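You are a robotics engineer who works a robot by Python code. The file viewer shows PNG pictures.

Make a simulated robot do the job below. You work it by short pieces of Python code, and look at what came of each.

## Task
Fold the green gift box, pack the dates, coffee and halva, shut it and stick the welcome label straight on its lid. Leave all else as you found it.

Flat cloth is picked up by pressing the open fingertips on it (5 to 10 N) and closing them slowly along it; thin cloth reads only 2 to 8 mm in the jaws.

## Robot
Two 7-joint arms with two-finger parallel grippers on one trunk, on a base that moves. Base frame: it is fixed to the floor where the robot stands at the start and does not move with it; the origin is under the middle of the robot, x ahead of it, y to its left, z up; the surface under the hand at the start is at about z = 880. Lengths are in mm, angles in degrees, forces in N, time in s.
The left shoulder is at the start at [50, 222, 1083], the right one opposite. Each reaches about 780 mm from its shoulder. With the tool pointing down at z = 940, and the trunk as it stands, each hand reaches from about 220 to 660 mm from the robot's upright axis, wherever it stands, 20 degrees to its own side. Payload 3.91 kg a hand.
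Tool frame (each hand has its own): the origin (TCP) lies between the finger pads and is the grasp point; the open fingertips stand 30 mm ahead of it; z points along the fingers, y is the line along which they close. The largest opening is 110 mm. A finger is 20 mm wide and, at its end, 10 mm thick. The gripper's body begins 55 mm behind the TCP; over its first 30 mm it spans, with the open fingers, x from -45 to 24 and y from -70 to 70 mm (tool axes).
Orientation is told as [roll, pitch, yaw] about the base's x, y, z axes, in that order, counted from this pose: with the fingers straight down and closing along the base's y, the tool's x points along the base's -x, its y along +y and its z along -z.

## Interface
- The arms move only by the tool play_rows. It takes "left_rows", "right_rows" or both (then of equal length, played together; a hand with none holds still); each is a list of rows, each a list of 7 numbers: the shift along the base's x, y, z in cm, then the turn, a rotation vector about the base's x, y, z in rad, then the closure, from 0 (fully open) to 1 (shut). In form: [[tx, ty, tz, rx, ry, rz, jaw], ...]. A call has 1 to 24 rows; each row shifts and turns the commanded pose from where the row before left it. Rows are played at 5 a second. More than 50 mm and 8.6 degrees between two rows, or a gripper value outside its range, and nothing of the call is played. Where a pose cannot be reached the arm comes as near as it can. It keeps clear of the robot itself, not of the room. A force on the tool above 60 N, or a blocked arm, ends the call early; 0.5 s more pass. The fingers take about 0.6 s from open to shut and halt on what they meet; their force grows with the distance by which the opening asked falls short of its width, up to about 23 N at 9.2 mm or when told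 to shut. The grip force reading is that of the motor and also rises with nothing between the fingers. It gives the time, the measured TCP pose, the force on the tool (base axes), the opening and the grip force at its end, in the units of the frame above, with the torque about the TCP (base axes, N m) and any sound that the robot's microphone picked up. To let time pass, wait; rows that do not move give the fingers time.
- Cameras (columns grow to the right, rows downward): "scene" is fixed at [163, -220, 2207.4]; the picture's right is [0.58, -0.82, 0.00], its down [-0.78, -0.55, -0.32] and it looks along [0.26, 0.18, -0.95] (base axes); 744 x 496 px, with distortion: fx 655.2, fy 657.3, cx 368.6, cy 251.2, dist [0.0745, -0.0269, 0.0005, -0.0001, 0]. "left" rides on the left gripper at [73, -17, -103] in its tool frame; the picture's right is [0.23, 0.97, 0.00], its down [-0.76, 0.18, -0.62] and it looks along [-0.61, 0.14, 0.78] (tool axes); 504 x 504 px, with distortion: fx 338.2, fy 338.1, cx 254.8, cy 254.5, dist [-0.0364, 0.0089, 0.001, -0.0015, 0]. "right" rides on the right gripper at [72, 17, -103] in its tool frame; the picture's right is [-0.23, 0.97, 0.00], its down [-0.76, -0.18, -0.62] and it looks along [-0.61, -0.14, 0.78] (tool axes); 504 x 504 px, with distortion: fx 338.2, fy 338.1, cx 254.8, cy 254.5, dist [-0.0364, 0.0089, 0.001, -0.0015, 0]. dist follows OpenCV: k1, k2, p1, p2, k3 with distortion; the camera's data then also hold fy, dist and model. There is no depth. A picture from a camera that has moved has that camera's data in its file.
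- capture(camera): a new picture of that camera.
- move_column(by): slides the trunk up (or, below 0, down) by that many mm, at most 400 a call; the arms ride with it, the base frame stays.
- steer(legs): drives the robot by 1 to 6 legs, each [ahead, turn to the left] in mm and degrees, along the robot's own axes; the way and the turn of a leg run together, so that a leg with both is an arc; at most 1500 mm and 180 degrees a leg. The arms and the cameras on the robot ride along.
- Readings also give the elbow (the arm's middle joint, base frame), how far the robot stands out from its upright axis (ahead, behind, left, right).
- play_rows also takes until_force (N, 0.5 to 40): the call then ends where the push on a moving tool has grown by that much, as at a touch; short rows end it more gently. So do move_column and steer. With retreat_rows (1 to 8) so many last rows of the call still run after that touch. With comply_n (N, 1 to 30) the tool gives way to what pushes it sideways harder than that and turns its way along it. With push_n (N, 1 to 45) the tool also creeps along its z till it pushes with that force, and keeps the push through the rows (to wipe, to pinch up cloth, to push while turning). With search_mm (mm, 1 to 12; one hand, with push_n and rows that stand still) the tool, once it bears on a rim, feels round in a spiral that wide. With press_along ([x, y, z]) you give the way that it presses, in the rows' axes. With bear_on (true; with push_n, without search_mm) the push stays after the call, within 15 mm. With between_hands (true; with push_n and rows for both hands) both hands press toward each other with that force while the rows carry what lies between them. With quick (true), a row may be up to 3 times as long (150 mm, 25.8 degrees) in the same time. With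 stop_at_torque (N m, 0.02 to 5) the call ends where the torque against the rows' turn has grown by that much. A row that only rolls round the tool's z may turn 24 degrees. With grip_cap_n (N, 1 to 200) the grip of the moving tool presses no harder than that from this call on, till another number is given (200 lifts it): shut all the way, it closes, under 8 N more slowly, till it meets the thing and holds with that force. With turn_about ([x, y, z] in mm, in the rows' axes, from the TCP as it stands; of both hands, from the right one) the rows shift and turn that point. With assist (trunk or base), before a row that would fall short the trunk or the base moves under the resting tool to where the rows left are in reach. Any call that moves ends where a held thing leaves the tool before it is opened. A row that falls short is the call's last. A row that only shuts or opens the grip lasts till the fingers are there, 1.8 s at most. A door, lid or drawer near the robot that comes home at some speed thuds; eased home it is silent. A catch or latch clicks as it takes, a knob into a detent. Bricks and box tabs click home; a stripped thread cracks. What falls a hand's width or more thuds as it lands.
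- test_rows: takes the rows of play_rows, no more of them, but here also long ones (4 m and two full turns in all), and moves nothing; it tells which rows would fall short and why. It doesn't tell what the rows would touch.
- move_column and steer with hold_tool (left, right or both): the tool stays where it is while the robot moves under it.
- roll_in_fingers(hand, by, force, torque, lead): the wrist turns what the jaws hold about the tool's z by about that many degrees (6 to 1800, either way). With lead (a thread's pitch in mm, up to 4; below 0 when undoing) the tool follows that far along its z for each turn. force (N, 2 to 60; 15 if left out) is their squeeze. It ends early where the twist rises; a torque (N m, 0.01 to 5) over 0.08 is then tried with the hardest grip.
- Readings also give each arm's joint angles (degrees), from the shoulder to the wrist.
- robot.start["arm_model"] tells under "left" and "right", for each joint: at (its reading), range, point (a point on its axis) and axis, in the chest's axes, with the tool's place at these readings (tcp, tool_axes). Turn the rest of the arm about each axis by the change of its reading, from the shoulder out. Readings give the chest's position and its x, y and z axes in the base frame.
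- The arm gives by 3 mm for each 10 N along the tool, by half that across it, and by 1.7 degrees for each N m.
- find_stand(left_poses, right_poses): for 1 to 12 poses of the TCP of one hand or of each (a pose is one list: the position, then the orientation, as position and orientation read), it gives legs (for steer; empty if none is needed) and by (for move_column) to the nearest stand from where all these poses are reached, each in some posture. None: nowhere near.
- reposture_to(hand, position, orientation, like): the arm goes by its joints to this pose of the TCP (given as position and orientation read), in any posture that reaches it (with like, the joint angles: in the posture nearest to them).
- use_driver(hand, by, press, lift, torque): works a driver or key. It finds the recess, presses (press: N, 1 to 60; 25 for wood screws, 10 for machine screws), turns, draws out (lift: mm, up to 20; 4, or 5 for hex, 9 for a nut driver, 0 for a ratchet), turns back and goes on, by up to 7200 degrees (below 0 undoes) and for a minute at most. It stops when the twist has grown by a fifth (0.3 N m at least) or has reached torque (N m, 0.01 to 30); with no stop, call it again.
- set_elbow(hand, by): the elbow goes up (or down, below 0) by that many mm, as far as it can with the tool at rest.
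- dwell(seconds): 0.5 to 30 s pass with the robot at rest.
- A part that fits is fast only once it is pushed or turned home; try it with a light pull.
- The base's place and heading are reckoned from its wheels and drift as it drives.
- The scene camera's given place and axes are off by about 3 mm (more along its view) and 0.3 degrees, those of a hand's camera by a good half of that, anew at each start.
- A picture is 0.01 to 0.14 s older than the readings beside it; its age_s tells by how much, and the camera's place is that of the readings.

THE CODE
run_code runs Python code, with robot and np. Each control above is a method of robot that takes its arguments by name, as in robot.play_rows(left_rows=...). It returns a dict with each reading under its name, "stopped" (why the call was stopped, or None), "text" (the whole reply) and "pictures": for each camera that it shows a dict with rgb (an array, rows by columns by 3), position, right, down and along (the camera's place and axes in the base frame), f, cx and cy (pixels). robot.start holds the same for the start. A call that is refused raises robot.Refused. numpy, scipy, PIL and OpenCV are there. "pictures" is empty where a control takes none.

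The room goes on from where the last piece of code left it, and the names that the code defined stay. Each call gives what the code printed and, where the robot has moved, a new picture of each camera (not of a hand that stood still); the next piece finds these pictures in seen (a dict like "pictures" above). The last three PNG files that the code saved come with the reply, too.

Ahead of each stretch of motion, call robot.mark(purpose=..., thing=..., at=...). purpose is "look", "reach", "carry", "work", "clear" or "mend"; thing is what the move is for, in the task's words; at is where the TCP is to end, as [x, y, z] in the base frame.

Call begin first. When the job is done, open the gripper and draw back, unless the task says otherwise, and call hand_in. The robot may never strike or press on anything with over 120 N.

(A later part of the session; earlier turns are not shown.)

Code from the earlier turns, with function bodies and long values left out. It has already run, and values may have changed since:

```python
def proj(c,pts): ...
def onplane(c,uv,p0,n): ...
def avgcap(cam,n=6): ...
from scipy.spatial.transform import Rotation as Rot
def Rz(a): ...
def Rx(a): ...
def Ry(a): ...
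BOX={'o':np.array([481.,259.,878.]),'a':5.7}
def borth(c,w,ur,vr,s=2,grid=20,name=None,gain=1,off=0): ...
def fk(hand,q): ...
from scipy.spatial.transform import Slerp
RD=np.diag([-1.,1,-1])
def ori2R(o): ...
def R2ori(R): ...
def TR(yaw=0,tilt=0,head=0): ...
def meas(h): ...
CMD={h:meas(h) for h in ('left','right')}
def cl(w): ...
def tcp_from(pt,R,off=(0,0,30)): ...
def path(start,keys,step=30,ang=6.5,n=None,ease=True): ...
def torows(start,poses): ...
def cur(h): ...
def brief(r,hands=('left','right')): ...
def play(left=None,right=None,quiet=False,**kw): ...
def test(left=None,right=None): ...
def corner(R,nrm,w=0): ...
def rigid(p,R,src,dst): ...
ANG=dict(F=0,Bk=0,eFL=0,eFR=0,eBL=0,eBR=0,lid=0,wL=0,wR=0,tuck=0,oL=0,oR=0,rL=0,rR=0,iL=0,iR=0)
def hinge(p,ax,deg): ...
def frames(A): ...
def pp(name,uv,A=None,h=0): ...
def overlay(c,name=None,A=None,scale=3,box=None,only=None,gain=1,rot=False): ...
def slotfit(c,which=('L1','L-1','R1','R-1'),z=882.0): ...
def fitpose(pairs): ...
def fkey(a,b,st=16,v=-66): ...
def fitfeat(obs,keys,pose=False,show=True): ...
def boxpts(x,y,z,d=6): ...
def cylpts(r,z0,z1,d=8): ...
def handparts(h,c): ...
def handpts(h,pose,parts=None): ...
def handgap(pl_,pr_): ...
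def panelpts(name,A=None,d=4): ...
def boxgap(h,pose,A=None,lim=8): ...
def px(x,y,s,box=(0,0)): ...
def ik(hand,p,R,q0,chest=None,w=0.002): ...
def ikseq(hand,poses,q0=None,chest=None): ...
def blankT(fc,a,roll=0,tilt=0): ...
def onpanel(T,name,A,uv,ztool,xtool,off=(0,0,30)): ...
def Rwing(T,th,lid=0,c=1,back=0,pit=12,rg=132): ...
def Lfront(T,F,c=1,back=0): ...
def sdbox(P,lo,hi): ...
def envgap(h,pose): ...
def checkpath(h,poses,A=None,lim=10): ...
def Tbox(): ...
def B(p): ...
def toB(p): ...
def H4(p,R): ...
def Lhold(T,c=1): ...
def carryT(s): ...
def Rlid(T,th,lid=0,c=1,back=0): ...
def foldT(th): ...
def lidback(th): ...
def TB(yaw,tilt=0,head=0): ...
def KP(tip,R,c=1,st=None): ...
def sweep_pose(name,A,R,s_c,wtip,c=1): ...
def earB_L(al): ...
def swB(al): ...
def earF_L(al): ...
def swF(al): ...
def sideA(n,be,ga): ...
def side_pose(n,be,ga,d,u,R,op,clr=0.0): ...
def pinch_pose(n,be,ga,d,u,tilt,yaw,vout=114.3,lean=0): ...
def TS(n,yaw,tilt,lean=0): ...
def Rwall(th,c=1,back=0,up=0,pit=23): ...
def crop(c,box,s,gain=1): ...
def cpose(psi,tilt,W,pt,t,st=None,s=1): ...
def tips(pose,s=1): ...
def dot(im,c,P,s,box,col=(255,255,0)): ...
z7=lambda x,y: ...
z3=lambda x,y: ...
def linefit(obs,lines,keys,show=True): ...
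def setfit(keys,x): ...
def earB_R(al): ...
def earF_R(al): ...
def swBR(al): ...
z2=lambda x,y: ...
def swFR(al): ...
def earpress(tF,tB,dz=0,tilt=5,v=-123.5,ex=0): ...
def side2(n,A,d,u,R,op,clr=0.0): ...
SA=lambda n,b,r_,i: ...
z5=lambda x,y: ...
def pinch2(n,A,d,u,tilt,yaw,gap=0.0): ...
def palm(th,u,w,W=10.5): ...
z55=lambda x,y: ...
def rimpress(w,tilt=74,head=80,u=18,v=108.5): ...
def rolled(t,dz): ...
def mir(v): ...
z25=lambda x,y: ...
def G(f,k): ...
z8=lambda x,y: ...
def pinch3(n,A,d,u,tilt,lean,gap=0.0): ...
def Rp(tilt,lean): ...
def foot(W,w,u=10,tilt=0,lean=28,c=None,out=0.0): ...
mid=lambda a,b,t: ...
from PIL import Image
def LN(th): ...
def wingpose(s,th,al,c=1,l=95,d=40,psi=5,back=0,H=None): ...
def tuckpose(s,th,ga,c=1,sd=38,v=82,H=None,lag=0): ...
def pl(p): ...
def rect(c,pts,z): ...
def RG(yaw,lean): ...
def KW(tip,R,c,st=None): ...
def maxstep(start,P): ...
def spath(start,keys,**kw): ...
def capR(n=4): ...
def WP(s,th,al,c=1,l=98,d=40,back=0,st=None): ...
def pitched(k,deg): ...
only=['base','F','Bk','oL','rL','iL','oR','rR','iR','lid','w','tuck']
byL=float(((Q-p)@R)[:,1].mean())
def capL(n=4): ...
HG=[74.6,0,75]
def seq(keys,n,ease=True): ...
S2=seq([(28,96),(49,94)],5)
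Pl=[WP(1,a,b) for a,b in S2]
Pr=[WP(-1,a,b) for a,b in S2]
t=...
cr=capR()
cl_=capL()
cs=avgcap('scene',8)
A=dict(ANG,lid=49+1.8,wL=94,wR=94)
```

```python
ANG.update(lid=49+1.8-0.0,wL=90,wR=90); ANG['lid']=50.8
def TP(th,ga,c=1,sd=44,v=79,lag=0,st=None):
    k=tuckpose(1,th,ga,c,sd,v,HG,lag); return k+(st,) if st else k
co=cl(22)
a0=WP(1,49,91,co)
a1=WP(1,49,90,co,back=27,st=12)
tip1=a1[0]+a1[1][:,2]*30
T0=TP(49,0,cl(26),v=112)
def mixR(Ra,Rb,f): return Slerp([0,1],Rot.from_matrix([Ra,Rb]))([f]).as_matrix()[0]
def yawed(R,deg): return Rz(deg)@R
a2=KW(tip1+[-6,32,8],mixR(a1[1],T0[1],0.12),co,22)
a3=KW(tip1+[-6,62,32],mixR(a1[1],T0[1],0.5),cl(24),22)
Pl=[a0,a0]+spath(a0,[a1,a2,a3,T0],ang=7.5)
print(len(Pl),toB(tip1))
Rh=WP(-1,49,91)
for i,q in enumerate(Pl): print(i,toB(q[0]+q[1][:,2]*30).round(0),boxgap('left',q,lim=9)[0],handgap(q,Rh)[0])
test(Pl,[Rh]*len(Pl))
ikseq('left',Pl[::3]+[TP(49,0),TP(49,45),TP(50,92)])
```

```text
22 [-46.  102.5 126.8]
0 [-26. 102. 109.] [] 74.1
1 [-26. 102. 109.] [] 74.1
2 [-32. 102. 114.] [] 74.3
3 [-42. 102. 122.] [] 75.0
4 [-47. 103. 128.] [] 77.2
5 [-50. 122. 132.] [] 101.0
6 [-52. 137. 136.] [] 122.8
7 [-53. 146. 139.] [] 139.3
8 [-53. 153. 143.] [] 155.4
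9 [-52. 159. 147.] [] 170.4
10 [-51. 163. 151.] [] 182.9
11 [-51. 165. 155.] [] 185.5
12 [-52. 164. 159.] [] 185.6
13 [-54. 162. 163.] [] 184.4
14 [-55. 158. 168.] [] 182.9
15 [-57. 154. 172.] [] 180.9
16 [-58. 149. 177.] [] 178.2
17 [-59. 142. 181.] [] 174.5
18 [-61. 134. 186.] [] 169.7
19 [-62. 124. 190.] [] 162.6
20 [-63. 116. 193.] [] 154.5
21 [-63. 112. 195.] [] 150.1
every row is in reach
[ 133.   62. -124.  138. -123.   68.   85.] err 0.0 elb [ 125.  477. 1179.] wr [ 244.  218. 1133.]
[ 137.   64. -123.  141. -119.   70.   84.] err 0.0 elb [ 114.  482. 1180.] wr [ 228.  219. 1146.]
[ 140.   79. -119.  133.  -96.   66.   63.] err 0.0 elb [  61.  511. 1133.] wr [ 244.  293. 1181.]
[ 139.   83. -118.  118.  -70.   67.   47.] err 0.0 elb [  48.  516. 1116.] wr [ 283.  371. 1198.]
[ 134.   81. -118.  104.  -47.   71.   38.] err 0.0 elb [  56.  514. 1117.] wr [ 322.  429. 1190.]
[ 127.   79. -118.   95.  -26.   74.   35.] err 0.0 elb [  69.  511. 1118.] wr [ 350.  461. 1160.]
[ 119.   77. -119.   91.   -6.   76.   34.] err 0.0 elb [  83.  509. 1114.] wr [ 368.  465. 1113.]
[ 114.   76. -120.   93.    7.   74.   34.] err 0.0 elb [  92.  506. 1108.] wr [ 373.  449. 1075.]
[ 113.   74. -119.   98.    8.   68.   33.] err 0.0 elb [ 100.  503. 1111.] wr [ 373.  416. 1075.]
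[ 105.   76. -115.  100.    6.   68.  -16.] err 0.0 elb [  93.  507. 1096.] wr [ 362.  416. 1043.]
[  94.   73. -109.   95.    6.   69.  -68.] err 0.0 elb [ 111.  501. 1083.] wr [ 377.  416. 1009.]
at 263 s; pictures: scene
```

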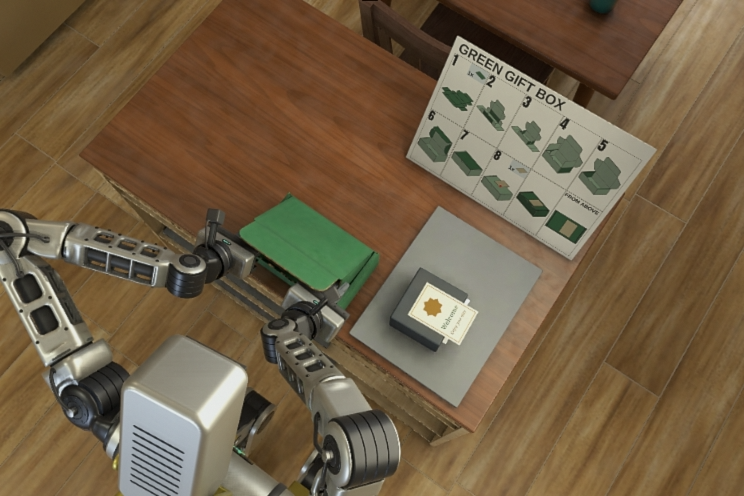

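```python
b1=WP(1,49,90,co,back=33,d=43); tip1=b1[0]+b1[1][:,2]*30
a1=KW(tip1,mixR(b1[1],T0[1],0.06),co,12)
a2=KW(tip1+[-3,28,6],mixR(b1[1],T0[1],0.18),co,22)
a3=KW(tip1+[-4,48,30],mixR(b1[1],T0[1],0.55),cl(24),22)
Pl=[a0,a0]+spath(a0,[a1,a2,a3,T0],ang=7.6)
print(len(Pl)); checkpath('left',Pl,lim=9)
t=robot.test_rows(left_rows=torows(CMD['left'],Pl)); print(t['text'])
if 'every row is in reach' in t['text']:
    robot.mark(purpose='reach',thing='tuck flap of the gift box lid',at=[float(x) for x in T0[0]])
    r=play(Pl,[Rh])
    cl_=capL(); cs=avgcap('scene',8)
    overlay(cl_,'b.png',scale=2,box=(0,0,504,340),gain=1.3,only=only)
    overlay(cs,'c.png',scale=6,box=(220,165,400,340),gain=1.3,only=only)
```

```text
22
left 22 {'stand': 257, 'table': 101, 'tray': 217, 'card': 372}
every row is in reach
t 267.4 stopped: None
  left tcp [ 371.4  260.5 1073.4] ori [89.6, -40.8, -179.6] tipB [-64.4 113.7 193.2] F [0.4, -0.4, -0.7] T [0.03, 0.0, 0.02] w 25.3 g 0.0 err [-1.3  1.7 -1.3]
     q [113.9, 75.5, -120.0, 93.1, 7.2, 74.5, 33.7] elb [90.6, 504.3, 1106.3]
  right tcp [ 389.    15.5 1008.9] ori [-1.0, 49.3, 178.7] tipB [ -24.3 -101.4  109.3] F [-1.1, 1.0, 1.8] T [-0.11, -0.09, 0.11] w 2.3 g 22.7 err [1.2 0.5 0.1]
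     q [146.0, -2.1, -126.6, 116.7, -101.6, 54.3, 121.3] elb [180.7, -193.6, 1322.3]
  >> left joints allow a turn about the tool's z of: [210.0, -140.0]
  >> right joints allow a turn about the tool's z of: [80.0, -290.0]
  chest [-46.0, 1.0, 1079.9]
at 267 s; pictures: scene, right, left, b.png, c.png
```

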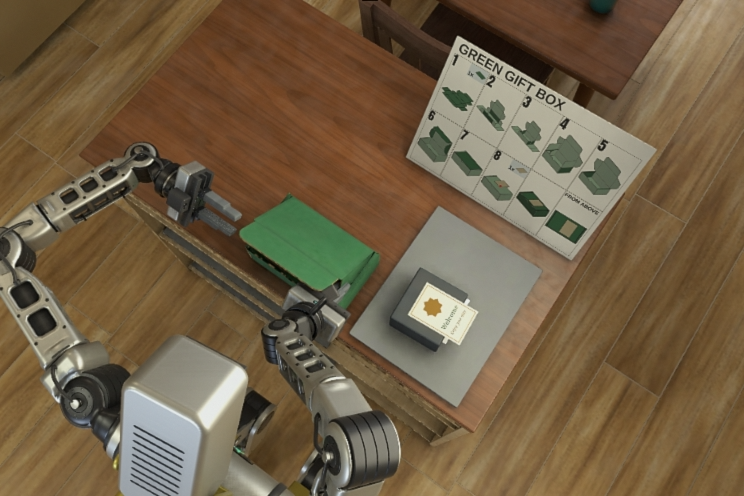

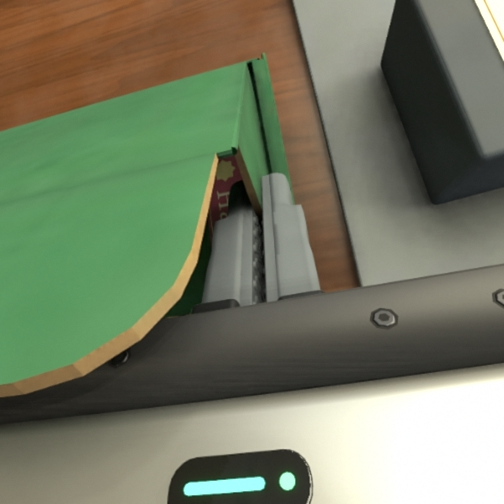

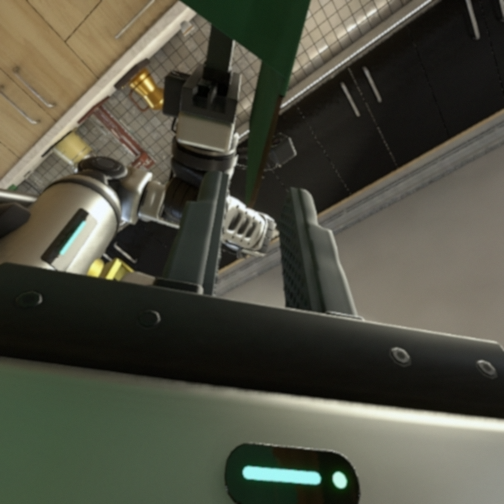

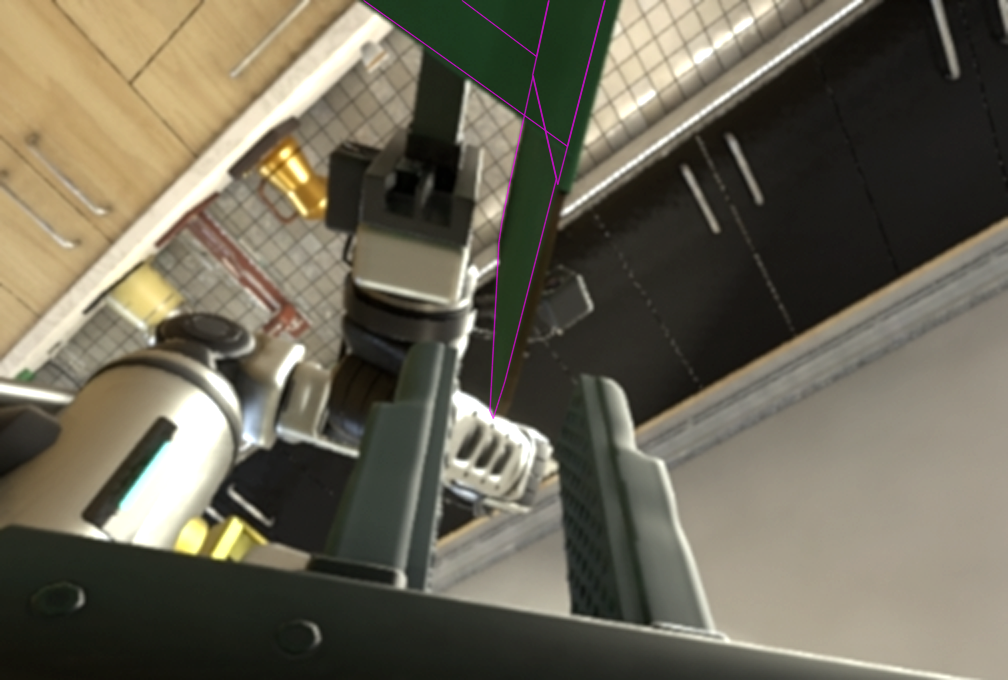

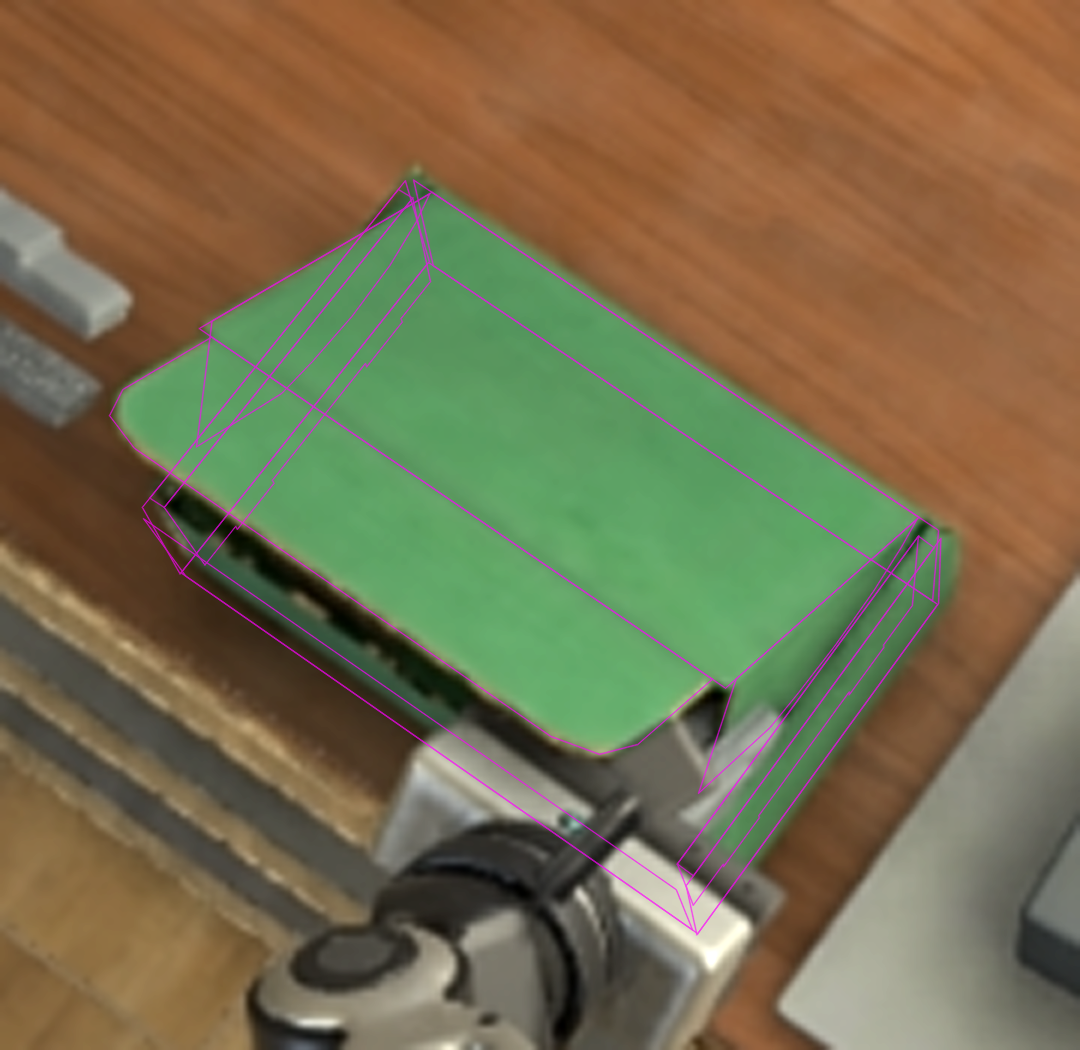

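```python
SD=42
g0=TP(49,0,cl(22),sd=SD,v=79,st=14)
Pl=spath(cur('left'),[g0],n=4)+[TP(49,0,1,sd=SD,v=79)]*2
n0=len(Pl)
RP=Rz(BOX['a'])@Ry(-20)@Rz(180)@RD
r0=WP(-1,49,90,co); b1=WP(-1,49,90,co,back=33,d=43); tip1=b1[0]+b1[1][:,2]*30
r1=KW(tip1,b1[1],co,13)
r2=KW(tip1+[-6,-35,6],mixR(b1[1],RP,0.05),co,24)
r3=KW(tip1+[-8,-78,45],mixR(b1[1],RP,0.4),cl(12),32)
r4=KW(B([-40,-165,232]),mixR(b1[1],RP,0.9),1,32)
r5=KW(B([-15,-90,225]),RP,1,32)
r6=KW(B([-10,-20,185]),RP,1,28)
Pr=[r0,r0]+spath(r0,[r1,r2,r3,r4])
print(len(Pr)); checkpath('right',Pr,lim=14)
t=robot.test_rows(left_rows=torows(CMD['left'],Pl+[Pl[-1]]*len(Pr)),right_rows=torows(CMD['right'],[Rh]*n0+Pr)); print(t['text'])
```

```text
12
0 [('body', 'tuck', 12.8), ('finger', 'wR', 10.3)]
1 [('body', 'tuck', 12.8), ('finger', 'wR', 10.3)]
2 [('finger', 'wR', 10.2)]
3 [('finger', 'wR', 10.3)]
4 [('finger', 'wR', 13.7)]
right 12 {'stand': 75, 'table': 102, 'tray': 84, 'card': 358}
every row is in reach
at 267 s; pictures: scene
```

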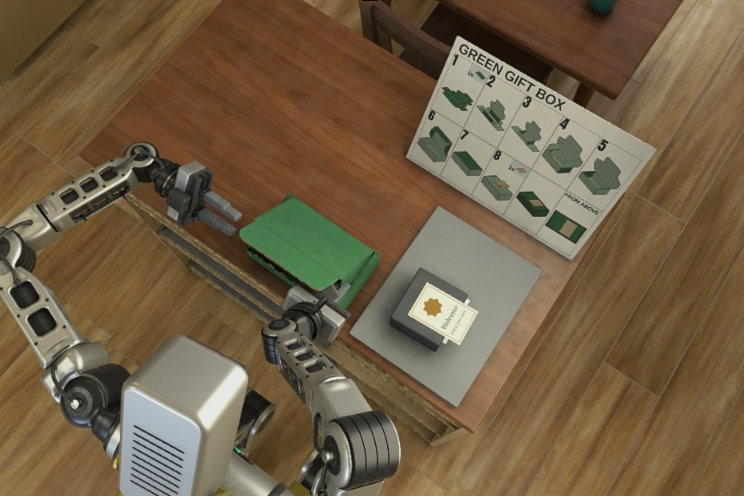

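```python
r3=KW(tip1+[-4,-62,45],mixR(b1[1],RP,0.4),cl(12),28)
Pr=[r0,r0]+spath(r0,[r1,r2,r3]); checkpath('right',Pr[4:],lim=10)
robot.mark(purpose='reach',thing='tuck flap of the gift box lid',at=[float(x) for x in g0[0]])
r=play(Pl,None)
if r['stopped'] is None and 0.8<r['left_width']<4:
    robot.mark(purpose='clear',thing='right wing of the gift box lid',at=[float(x) for x in r3[0]])
    r=play(None,Pr)
    brief(r,('left',))
    cl_=capL(); overlay(cl_,'b.png',scale=2,box=(0,0,504,340),gain=1.5,only=only)
```

```text
right 6 {'stand': 75, 'table': 119, 'tray': 101, 'card': 388}
t 269.3 stopped: None
  left tcp [ 374.1  225.9 1073.1] ori [89.7, -40.9, -179.7] tipB [-61.8  79.1 193. ] F [0.9, -0.9, 0.2] T [0.01, -0.01, -0.05] w 1.9 g 23.2 err [-0.2  0.1 -0.3]
     q [115.6, 72.9, -122.5, 97.1, 9.6, 68.5, 31.7] elb [102.0, 500.3, 1115.3]
  >> left joints allow a turn about the tool's z of: [210.0, -150.0]
  chest [-47.0, 1.2, 1079.2]
t 272.0 stopped: None
  right tcp [ 361.5  -47.2 1076.9] ori [0.0, 37.4, -179.7] tipB [ -56.4 -163.9  173.1] F [0.4, 0.0, -0.1] T [0.0, -0.02, 0.01] w 12.3 g 0.0 err [ 0.1  0.5 -0.4]
     q [150.0, 19.6, -118.9, 119.0, -79.9, 62.0, 91.3] elb [158.4, -303.8, 1322.4]
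  >> right joints allow a turn about the tool's z of: [90.0, -260.0]
  chest [-46.2, -0.3, 1081.8]
t 272.0 stopped: None
  left tcp [ 374.2  226.  1073.3] ori [89.7, -40.9, -179.7] tipB [-61.7  79.2 193.2] F [-0.7, 0.0, 1.3] T [-0.02, -0.02, -0.03] w 1.9 g 23.0 err [-0.1  0.2 -0.1]
     q [115.4, 72.9, -122.6, 97.1, 9.6, 68.6, 31.4] elb [103.1, 499.8, 1116.3]
  >> right joints allow a turn about the tool's z of: [90.0, -260.0]
  chest [-46.2, -0.3, 1081.8]
at 272 s; pictures: scene, right, left, b.png
```

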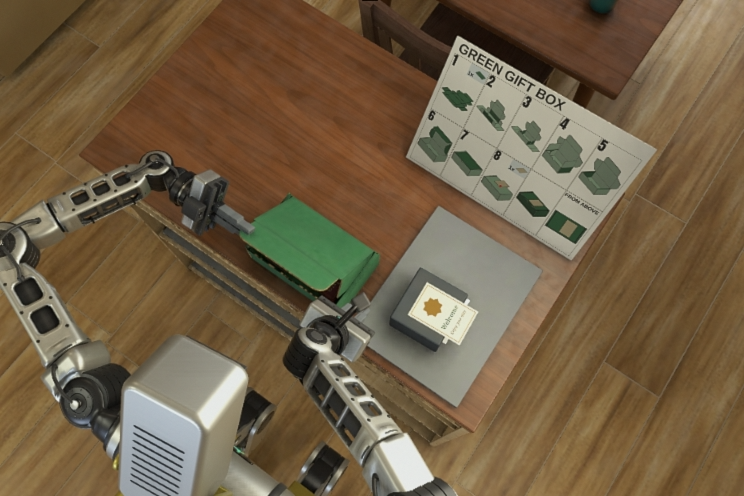

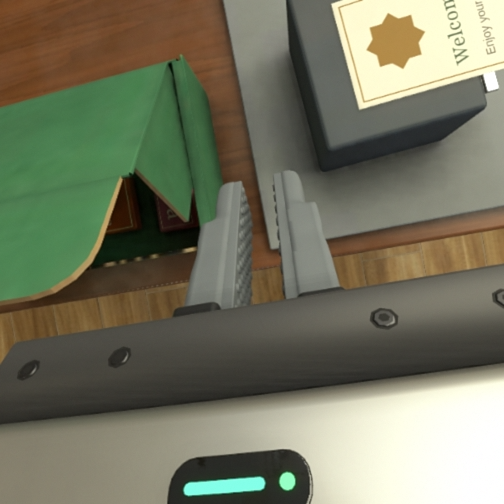

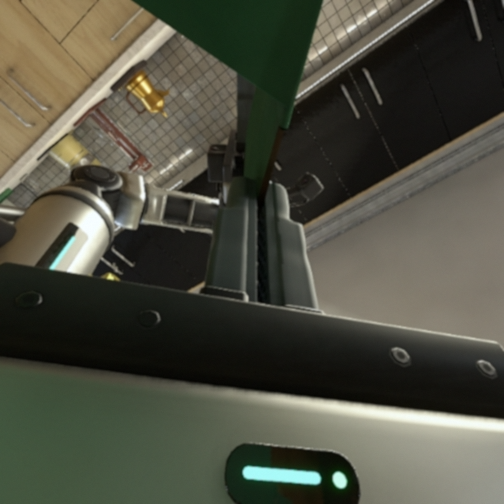

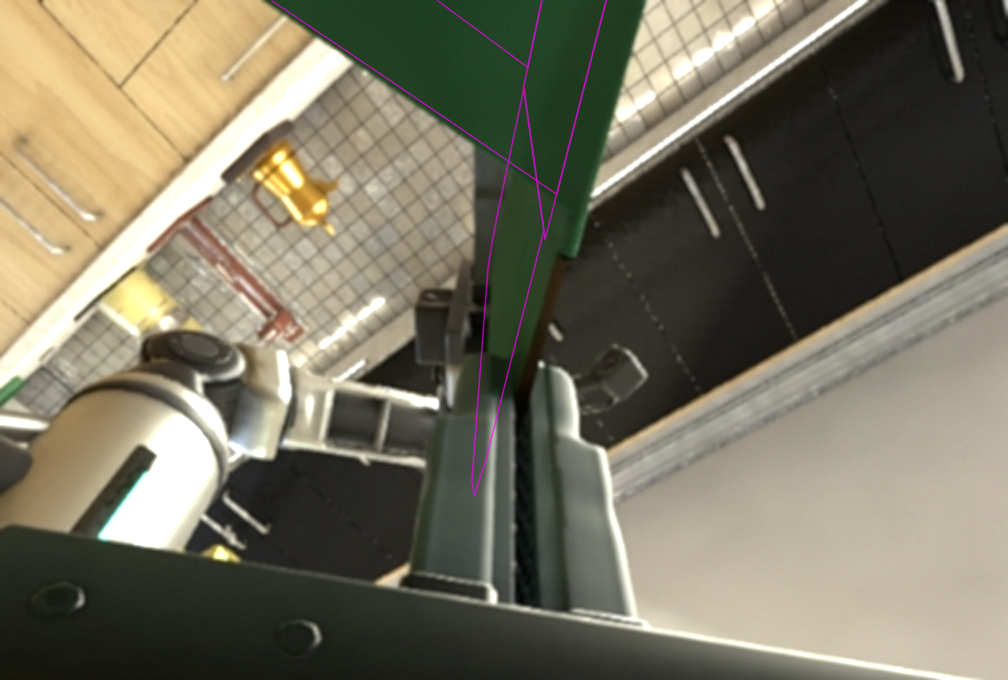

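```python
p,R=meas('left'); raw=avgcap('left',2)
for c in (raw,cl_):
    print(((proj(c,np.array([p+R@[10,0,30],p+R@[10,0,-30],p+R@[10,10,30],p+R@[10,-10,30]]))+.5)*2-.5).round(0).tolist())
print(toB(p+R@[0,0,30]), pp('tuck',(284+42,79)), byL)
Image.fromarray(crop(raw,(190,100,340,310),5,2.0)).save('a.png')
```

```text
[[516.0, 356.0], [520.0, 539.0], [561.0, 366.0], [471.0, 346.0]]
[[503.0, 353.0], [501.0, 536.0], [548.0, 363.0], [457.0, 344.0]]
[-61.7  79.2 193.2] [-62.   79.  193.4] -2.9285947230890708
at 272 s; pictures: a.png
```

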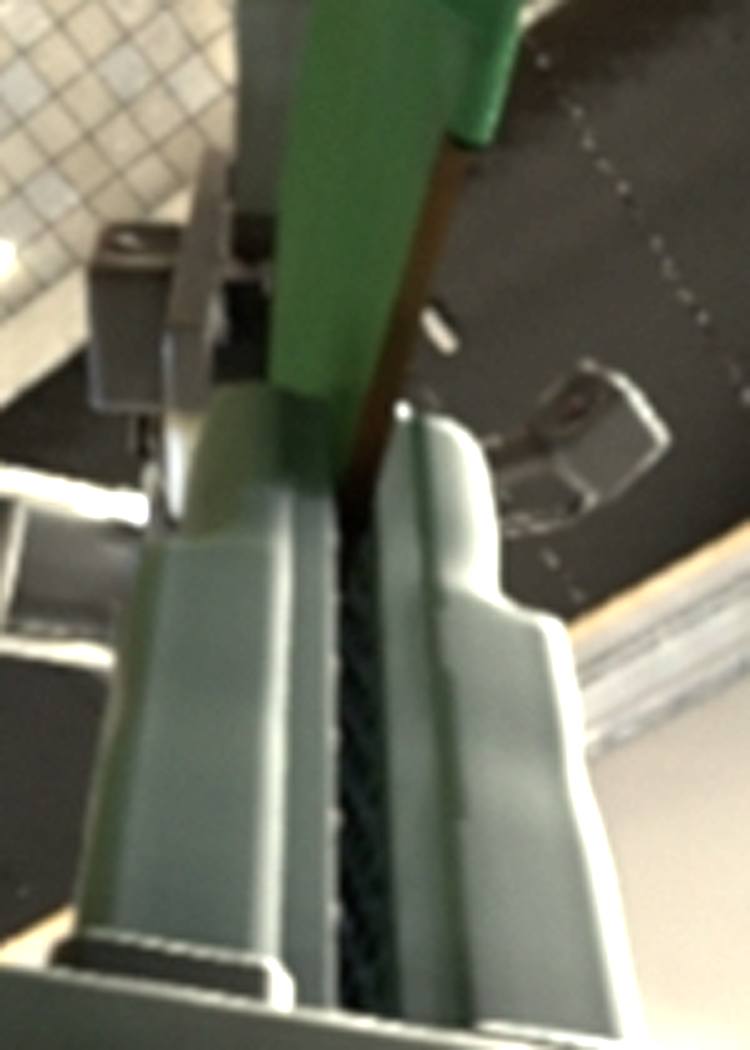

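```python
byL=0.8
S=seq([(49,0),(50,50),(54,98)],16)
Pl=[TP(a,b,1,sd=SD,v=79,lag=2*min(1,b/40)) for a,b in S]
rm=KW(B([-30,-125,205]),mixR(cur('right')[1],RP,0.7),1,28)
r6=KW(B([-12,-25,180]),RP,1,22)
Pr=[cur('right')]*5+spath(cur('right'),[rm,r6],n=11)
for i in range(0,16,1):
    A=dict(ANG,lid=S[i][0]+1.8,tuck=S[i][1]); gl=[g for g in boxgap('left',Pl[i],A,6)[0] if g[1]!='tuck']; gr=boxgap('right',Pr[i],A,14)[0]
    if gl or gr: print(i,S[i].round(0),gl,gr)
print(maxstep(CMD['left'],Pl),min(handgap(a,b)[0] for a,b in zip(Pl[::3],Pr[::3])))
t=robot.test_rows(left_rows=torows(CMD['left'],Pl),right_rows=torows(CMD['right'],Pr)); print(t['text'])
```

```text
13 [53. 90.] [('finger', 'wL', 3.3)] []
14 [54. 95.] [('finger', 'wL', 1.7)] []
15 [54. 98.] [('finger', 'wL', 1.8)] []
(np.float64(5.8), np.float64(7.3)) 110.0
every row is in reach
at 272 s; pictures: scene
```

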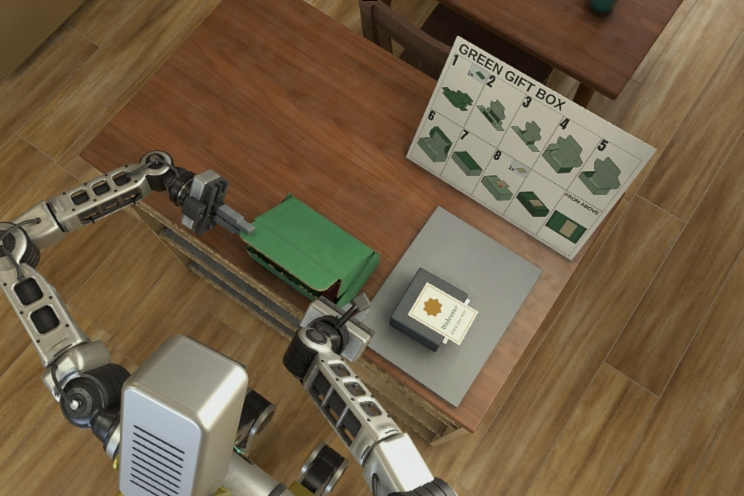

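```python
robot.mark(purpose='work',thing='fold the tuck flap of the gift box lid',at=[float(x) for x in Pl[-1][0]])
r=play(Pl,Pr)
ANG.update(lid=54+1.8,tuck=98)
cl_=capL(); cs=avgcap('scene',8); cr=capR()
overlay(cl_,'a.png',scale=3,box=(80,0,430,320),gain=1.6,only=only)
Image.fromarray(crop(cl_,(80,0,430,320),3,1.8)).save('b.png')
overlay(cr,'c.png',scale=2,box=(0,0,504,340),gain=1.2,only=only)
```

```text
t 275.7 stopped: None
  left tcp [377.8 225.4 998.5] ori [90.4, 63.7, -179.5] tipB [-58.1  78.6 118.6] F [0.6, 0.0, -0.1] T [-0.18, 0.16, -0.01] w 1.9 g 22.5 err [-0.9 -0.4 -0.8]
     q [93.6, 71.8, -110.1, 93.8, 6.7, 69.3, -81.7] elb [114.0, 500.7, 1080.0]
  right tcp [ 415.    91.2 1087. ] ori [0.1, 20.4, 179.9] tipB [-10.6 -25.7 178.9] F [-0.1, 0.2, 0.3] T [0.0, 0.01, 0.0] w 0.1 g 18.7 err [ 1.2 -0.7 -1.2]
     q [133.8, -7.3, -111.8, 70.2, -58.9, 76.7, 69.4] elb [222.5, -166.6, 1274.6]
  >> left joints allow a turn about the tool's z of: [100.0, -260.0]
  >> right joints allow a turn about the tool's z of: [120.0, -240.0]
  chest [-45.6, -0.1, 1078.9]
at 276 s; pictures: scene, right, left, a.png, b.png, c.png
```

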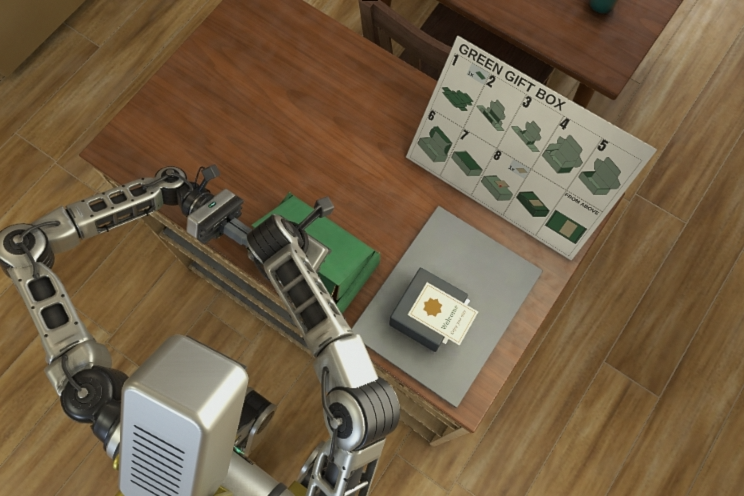

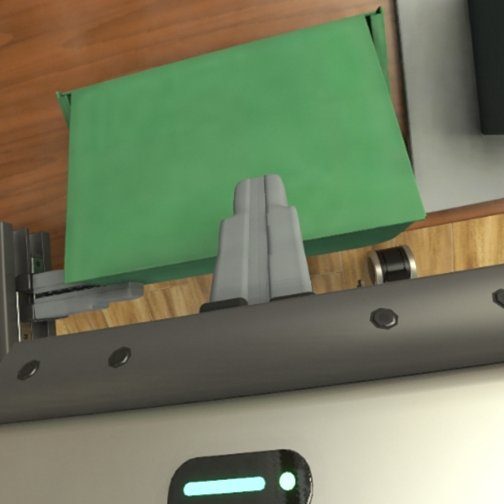

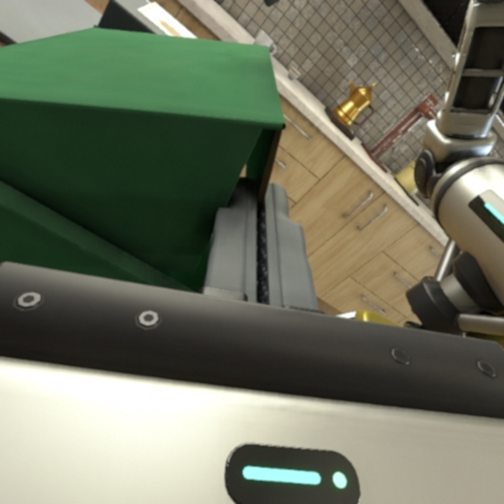

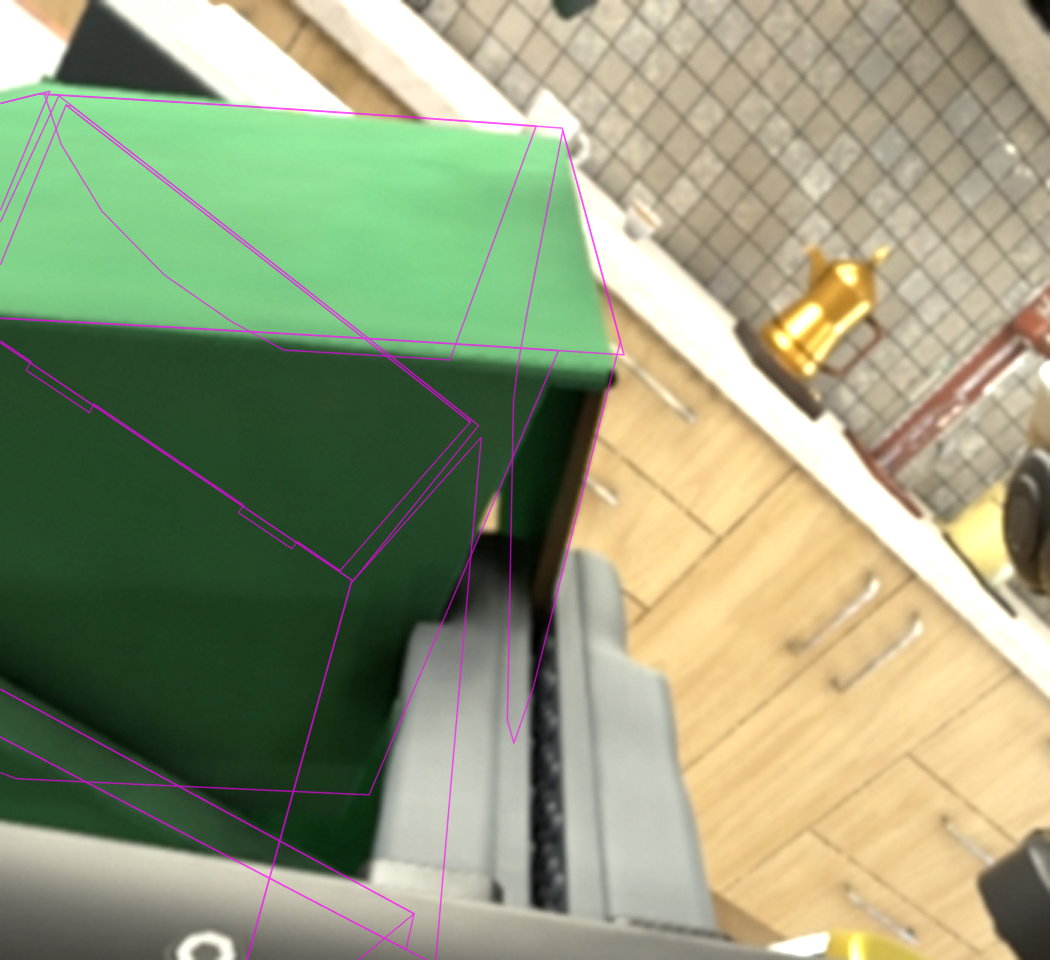

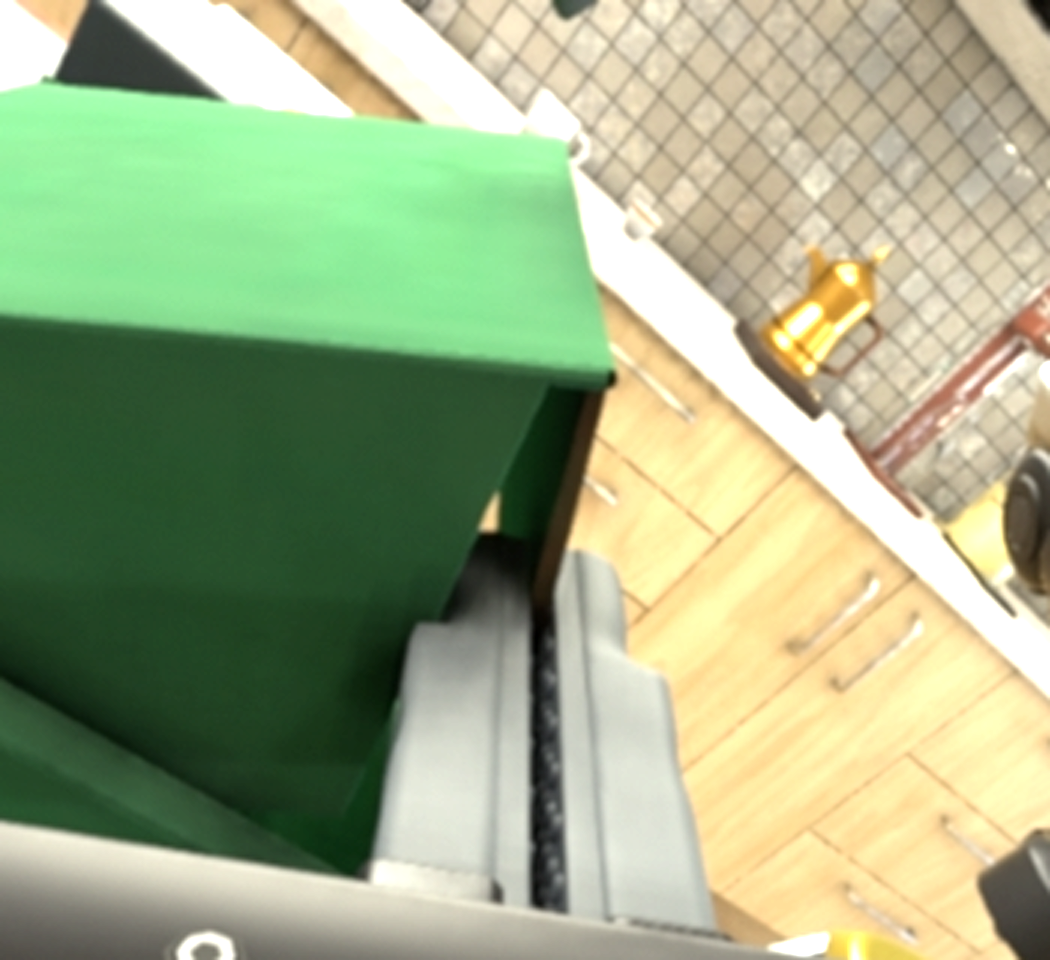

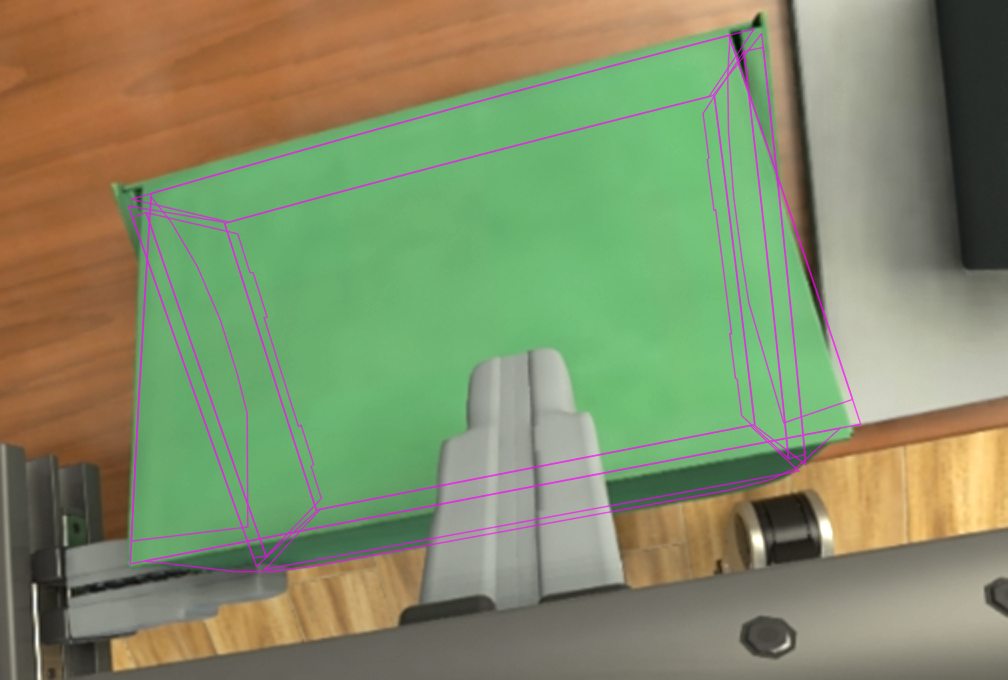

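```python
Image.fromarray(crop(cr,(0,180,252,330),4,1.5)).save('a.png')
Image.fromarray(crop(cr,(252,150,504,300),4,1.5)).save('b.png')
Image.fromarray(crop(cl_,(180,100,320,260),7,2.6)).save('c.png')
```

```text
at 276 s; pictures: a.png, b.png, c.png
```

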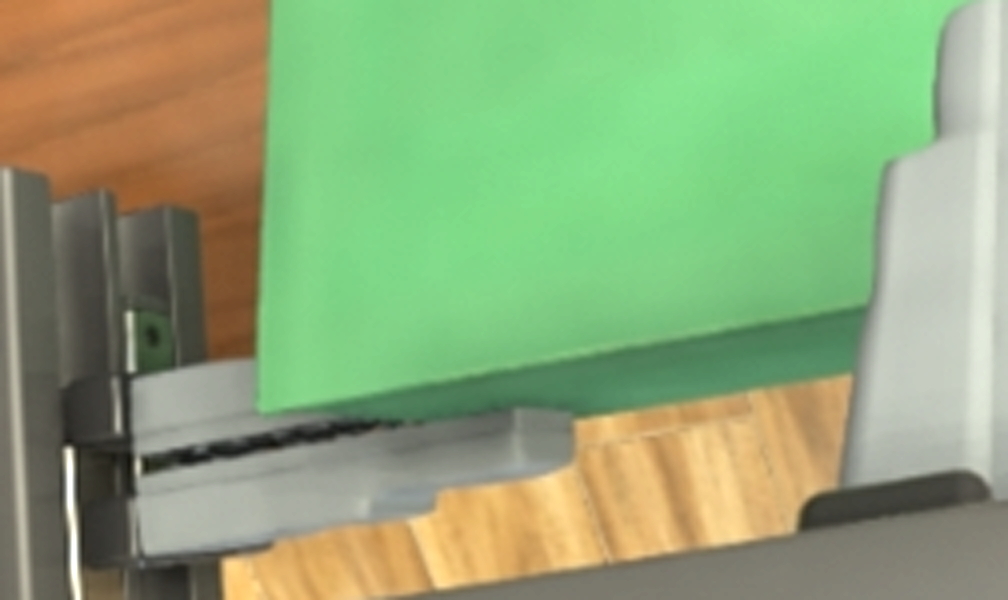

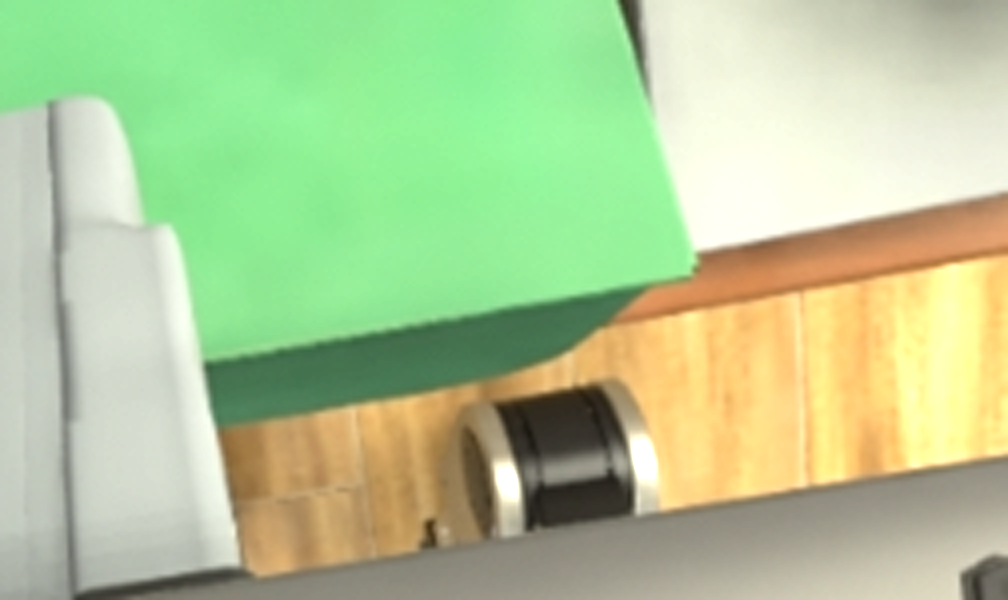

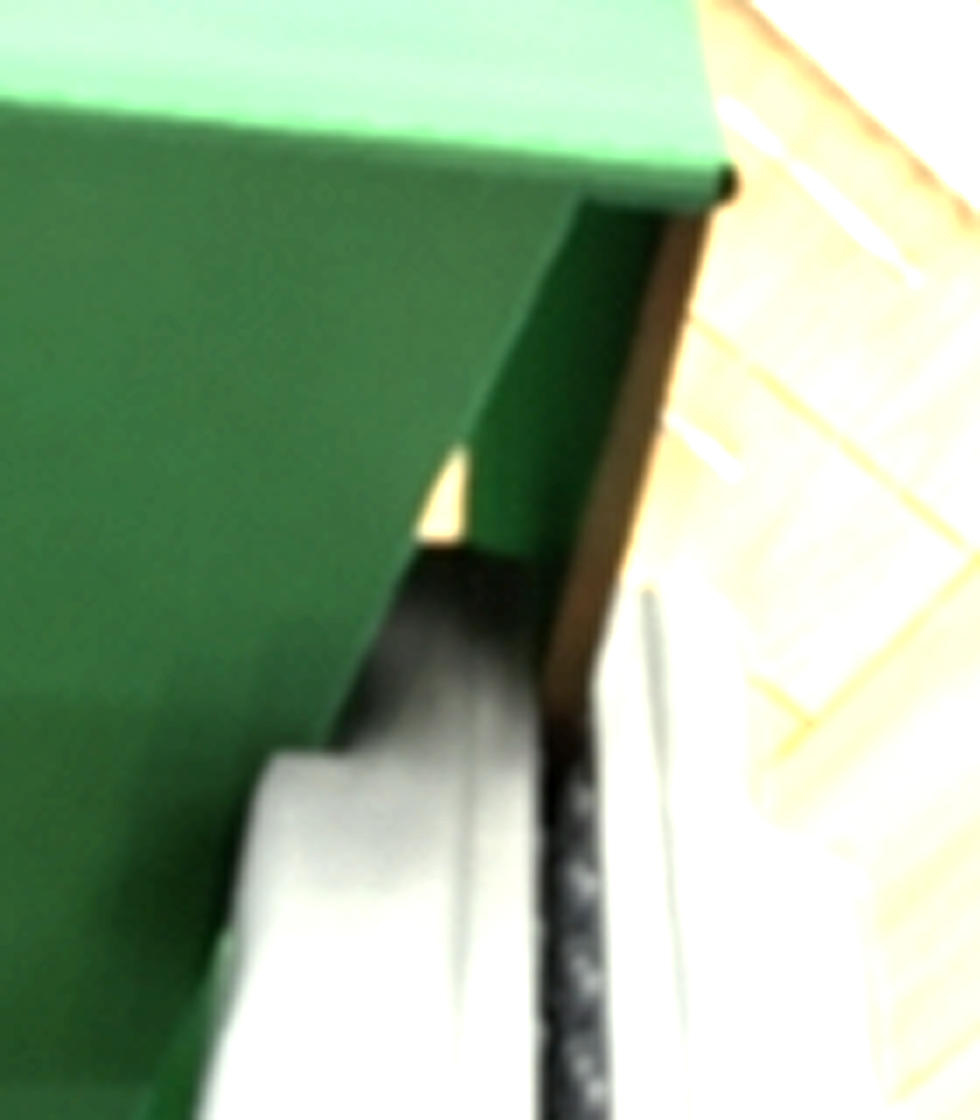

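```python
def onv(c,pts,v): return toB(onplane(c,np.array(pts),B([0,v,0]),Rz(BOX['a'])@np.array([0,1.,0])))[:,[0,2]]
def ang(P): d=P[1]-P[0]; return np.degrees(np.arctan2(-d[0],d[1]))
o=(180,100)
for vw,vt in ((103,96.5),(104.5,98),(101.5,95)):
    lid=onv(cl_,[px(0,318,3,(80,0)),px(575,180,7,o)],vw)
    wf=onv(cl_,[px(580,200,7,o),px(335,735,7,o),px(345,812,3,(80,0))],vw+0.5)
    tk=onv(cl_,[px(688,212,7,o),px(572,680,7,o)],vt)
    cn=onv(cl_,[px(716,184,7,o)],vw-1)
    rim=onv(cl_,[px(0,678,3,(80,0)),px(345,868,3,(80,0))],105.2)
    print('lid',lid.round(1).tolist(),round(ang(lid),1),'tuck',tk.round(1).tolist(),round(ang(tk),1),'gamma',round(ang(tk)-ang(lid),1),'corner',cn.round(1).tolist(),'wing',wf.round(1).tolist(),round(ang(wf[[0,2]])-ang(lid),1),'rim',rim.round(1).tolist())
obs=[(cr,'lid',(284,101.5),px(260,412,4,(0,180)),-1.2),(cr,'lid',(284,-101.5),px(697,272,4,(252,150)),-1.2),(cr,'lid',(145.5,101.5),px(143,186,2),-1.2),(cr,'lid',(145.5,-101.5),px(732,33,2),-1.2),
     (cl_,'lid',(284,101.5),px(716,184,7,o),0),(cl_,'lid',(284,-101.5),px(567,148,3,(80,0)),-1.2)]
lines=[(cr,'tuck',(351,-78),(351,78),px(600,416,4,(0,180)),-1.2),(cr,'tuck',(351,-78),(351,78),px(230,425,4,(252,150)),-1.2),(cr,'tuck',(351,-78),(351,78),px(470,381,4,(252,150)),-1.2),
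       (cl_,'tuck',(284,96.5),(331,96.5),px(688,212,7,o),0),(cl_,'tuck',(284,96.5),(331,96.5),px(572,680,7,o),0)]
xf=linefit(obs,lines,['lid','tuck'])
```

```text
lid [[15.1, 118.1], [-32.8, 149.4]] 56.9 tuck [[-39.5, 150.3], [-51.9, 126.9]] 152.2 gamma 95.4 corner [[-38.2, 153.2]] wing [[-33.5, 149.0], [-41.7, 119.2], [-50.2, 84.2]] 108.7 rim [[-2.7, 76.5], [-55.6, 76.3]]
lid [[14.7, 118.9], [-32.5, 149.7]] 56.9 tuck [[-39.1, 150.6], [-51.3, 127.5]] 152.2 gamma 95.4 corner [[-37.8, 153.5]] wing [[-33.2, 149.3], [-41.2, 119.9], [-49.6, 85.4]] 108.7 rim [[-2.7, 76.5], [-55.6, 76.3]]
lid [[15.4, 117.4], [-33.2, 149.1]] 56.9 tuck [[-39.9, 150.0], [-52.4, 126.3]] 152.2 gamma 95.4 corner [[-38.6, 152.9]] wing [[-33.8, 148.6], [-42.1, 118.4], [-50.7, 83.0]] 108.7 rim [[-2.7, 76.5], [-55.6, 76.3]]
{'lid': 57.3, 'tuck': 98.0, 'x': 436.2, 'y': 117.5, 'a': -0.8} res [ 1.6 -2.8 -1.8 -0.8  3.7 -0.6 -2.3  1.8  0.4  0.3 -0.7 -1.8 -0.8  0.   0.9  1.2 -0.3]
at 276 s; pictures: none, as the robot has not moved
```

```python
BOX['o'][0]+=2; 
RB=Rz(BOX['a'])@Rz(90)@RD
def TP0(*a,**k):
    q=TP(*a,**k); return (q[0]-np.array([2,0,0]),)+tuple(q[1:])
u1=TP0(54,84,1,sd=SD,v=79,lag=1); u2=TP0(54,72,1,sd=SD,v=79,lag=0.5)
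u3=TP0(54,66,cl(20),sd=SD,v=82)
tipu=u3[0]+u3[1][:,2]*30
w1=KW(tipu+[0,32,3],u3[1],cl(20),16)
w2=KW(B([-20,140,150]),mixR(u3[1],RB,0.3),cl(6),30)
w3=KW(B([70,115,135]),mixR(u3[1],RB,0.7),1,34)
w4=KW(B([104,40,85]),mixR(u3[1],RB,0.96),1,30)
w5=KW(B([100,8,45]),RB,1,20)
Pl=spath(cur('left'),[u1,u2],n=4,ease=False)+[u3]+spath(u3,[w1,w2,w3,w4,w5],ang=7.6)
A=dict(ANG,lid=55+1.8,tuck=47)
checkpath('left',Pl[6:],A=A,lim=12); print(len(Pl),maxstep(CMD['left'],Pl),min(handgap(a,cur('right'))[0] for a in Pl[::2]))
t=robot.test_rows(left_rows=torows(CMD['left'],Pl[-24:] if len(Pl)<=24 else Pl[::2]+[Pl[-1]])); print(t['text'])
ikseq('left',Pl[::3]+[Pl[-1]])
```

```text
0 [('finger', 'tuck', 10.6)]
17 [('finger', 'Bk', 11.7), ('finger', 'lid', 11.9)]
18 [('finger', 'Bk', 10.0), ('finger', 'lid', 10.3)]
left 19 {'stand': 136, 'table': 45, 'tray': 145, 'card': 199}
25 (np.float64(32.8), np.float64(7.3)) 27.3
every row is in reach
[  95.   73. -111.   95.    7.   69.  -74.] err 0.0 elb [ 110.  501. 1081.] wr [ 375.  416. 1002.]
[  99.   75. -114.   98.    6.   68.  -53.] err 0.0 elb [ 100.  505. 1086.] wr [ 364.  416. 1012.]
[ 101.   77. -114.   95.    6.   73.  -45.] err 0.0 elb [  89.  508. 1087.] wr [ 362.  445. 1017.]
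[ 108.   68. -114.   80.   -6.   85.  -42.] err 0.0 elb [ 127.  492. 1109.] wr [ 413.  461. 1081.]
[ 111.   52. -115.   60.  -18.   97.  -49.] err 0.0 elb [ 192.  445. 1143.] wr [ 480.  437. 1145.]
[ 112.   34. -118.   42.  -29.  102.  -60.] err 0.0 elb [ 245.  376. 1166.] wr [ 532.  372. 1191.]
[ 113.   21. -123.   37.  -40.   98.  -67.] err 0.0 elb [ 270.  312. 1181.] wr [ 554.  273. 1211.]
[ 113.   11. -126.   46.  -49.   86.  -64.] err 0.0 elb [ 280.  265. 1185.] wr [ 547.  157. 1176.]
[ 112.   10. -128.   51.  -51.   81.  -60.] err 0.0 elb [ 283.  256. 1180.] wr [ 538.  125. 1145.]
[ 112.   10. -128.   51.  -51.   81.  -60.] err 0.0 elb [ 283.  256. 1180.] wr [ 538.  125. 1145.]
at 276 s; pictures: scene
```

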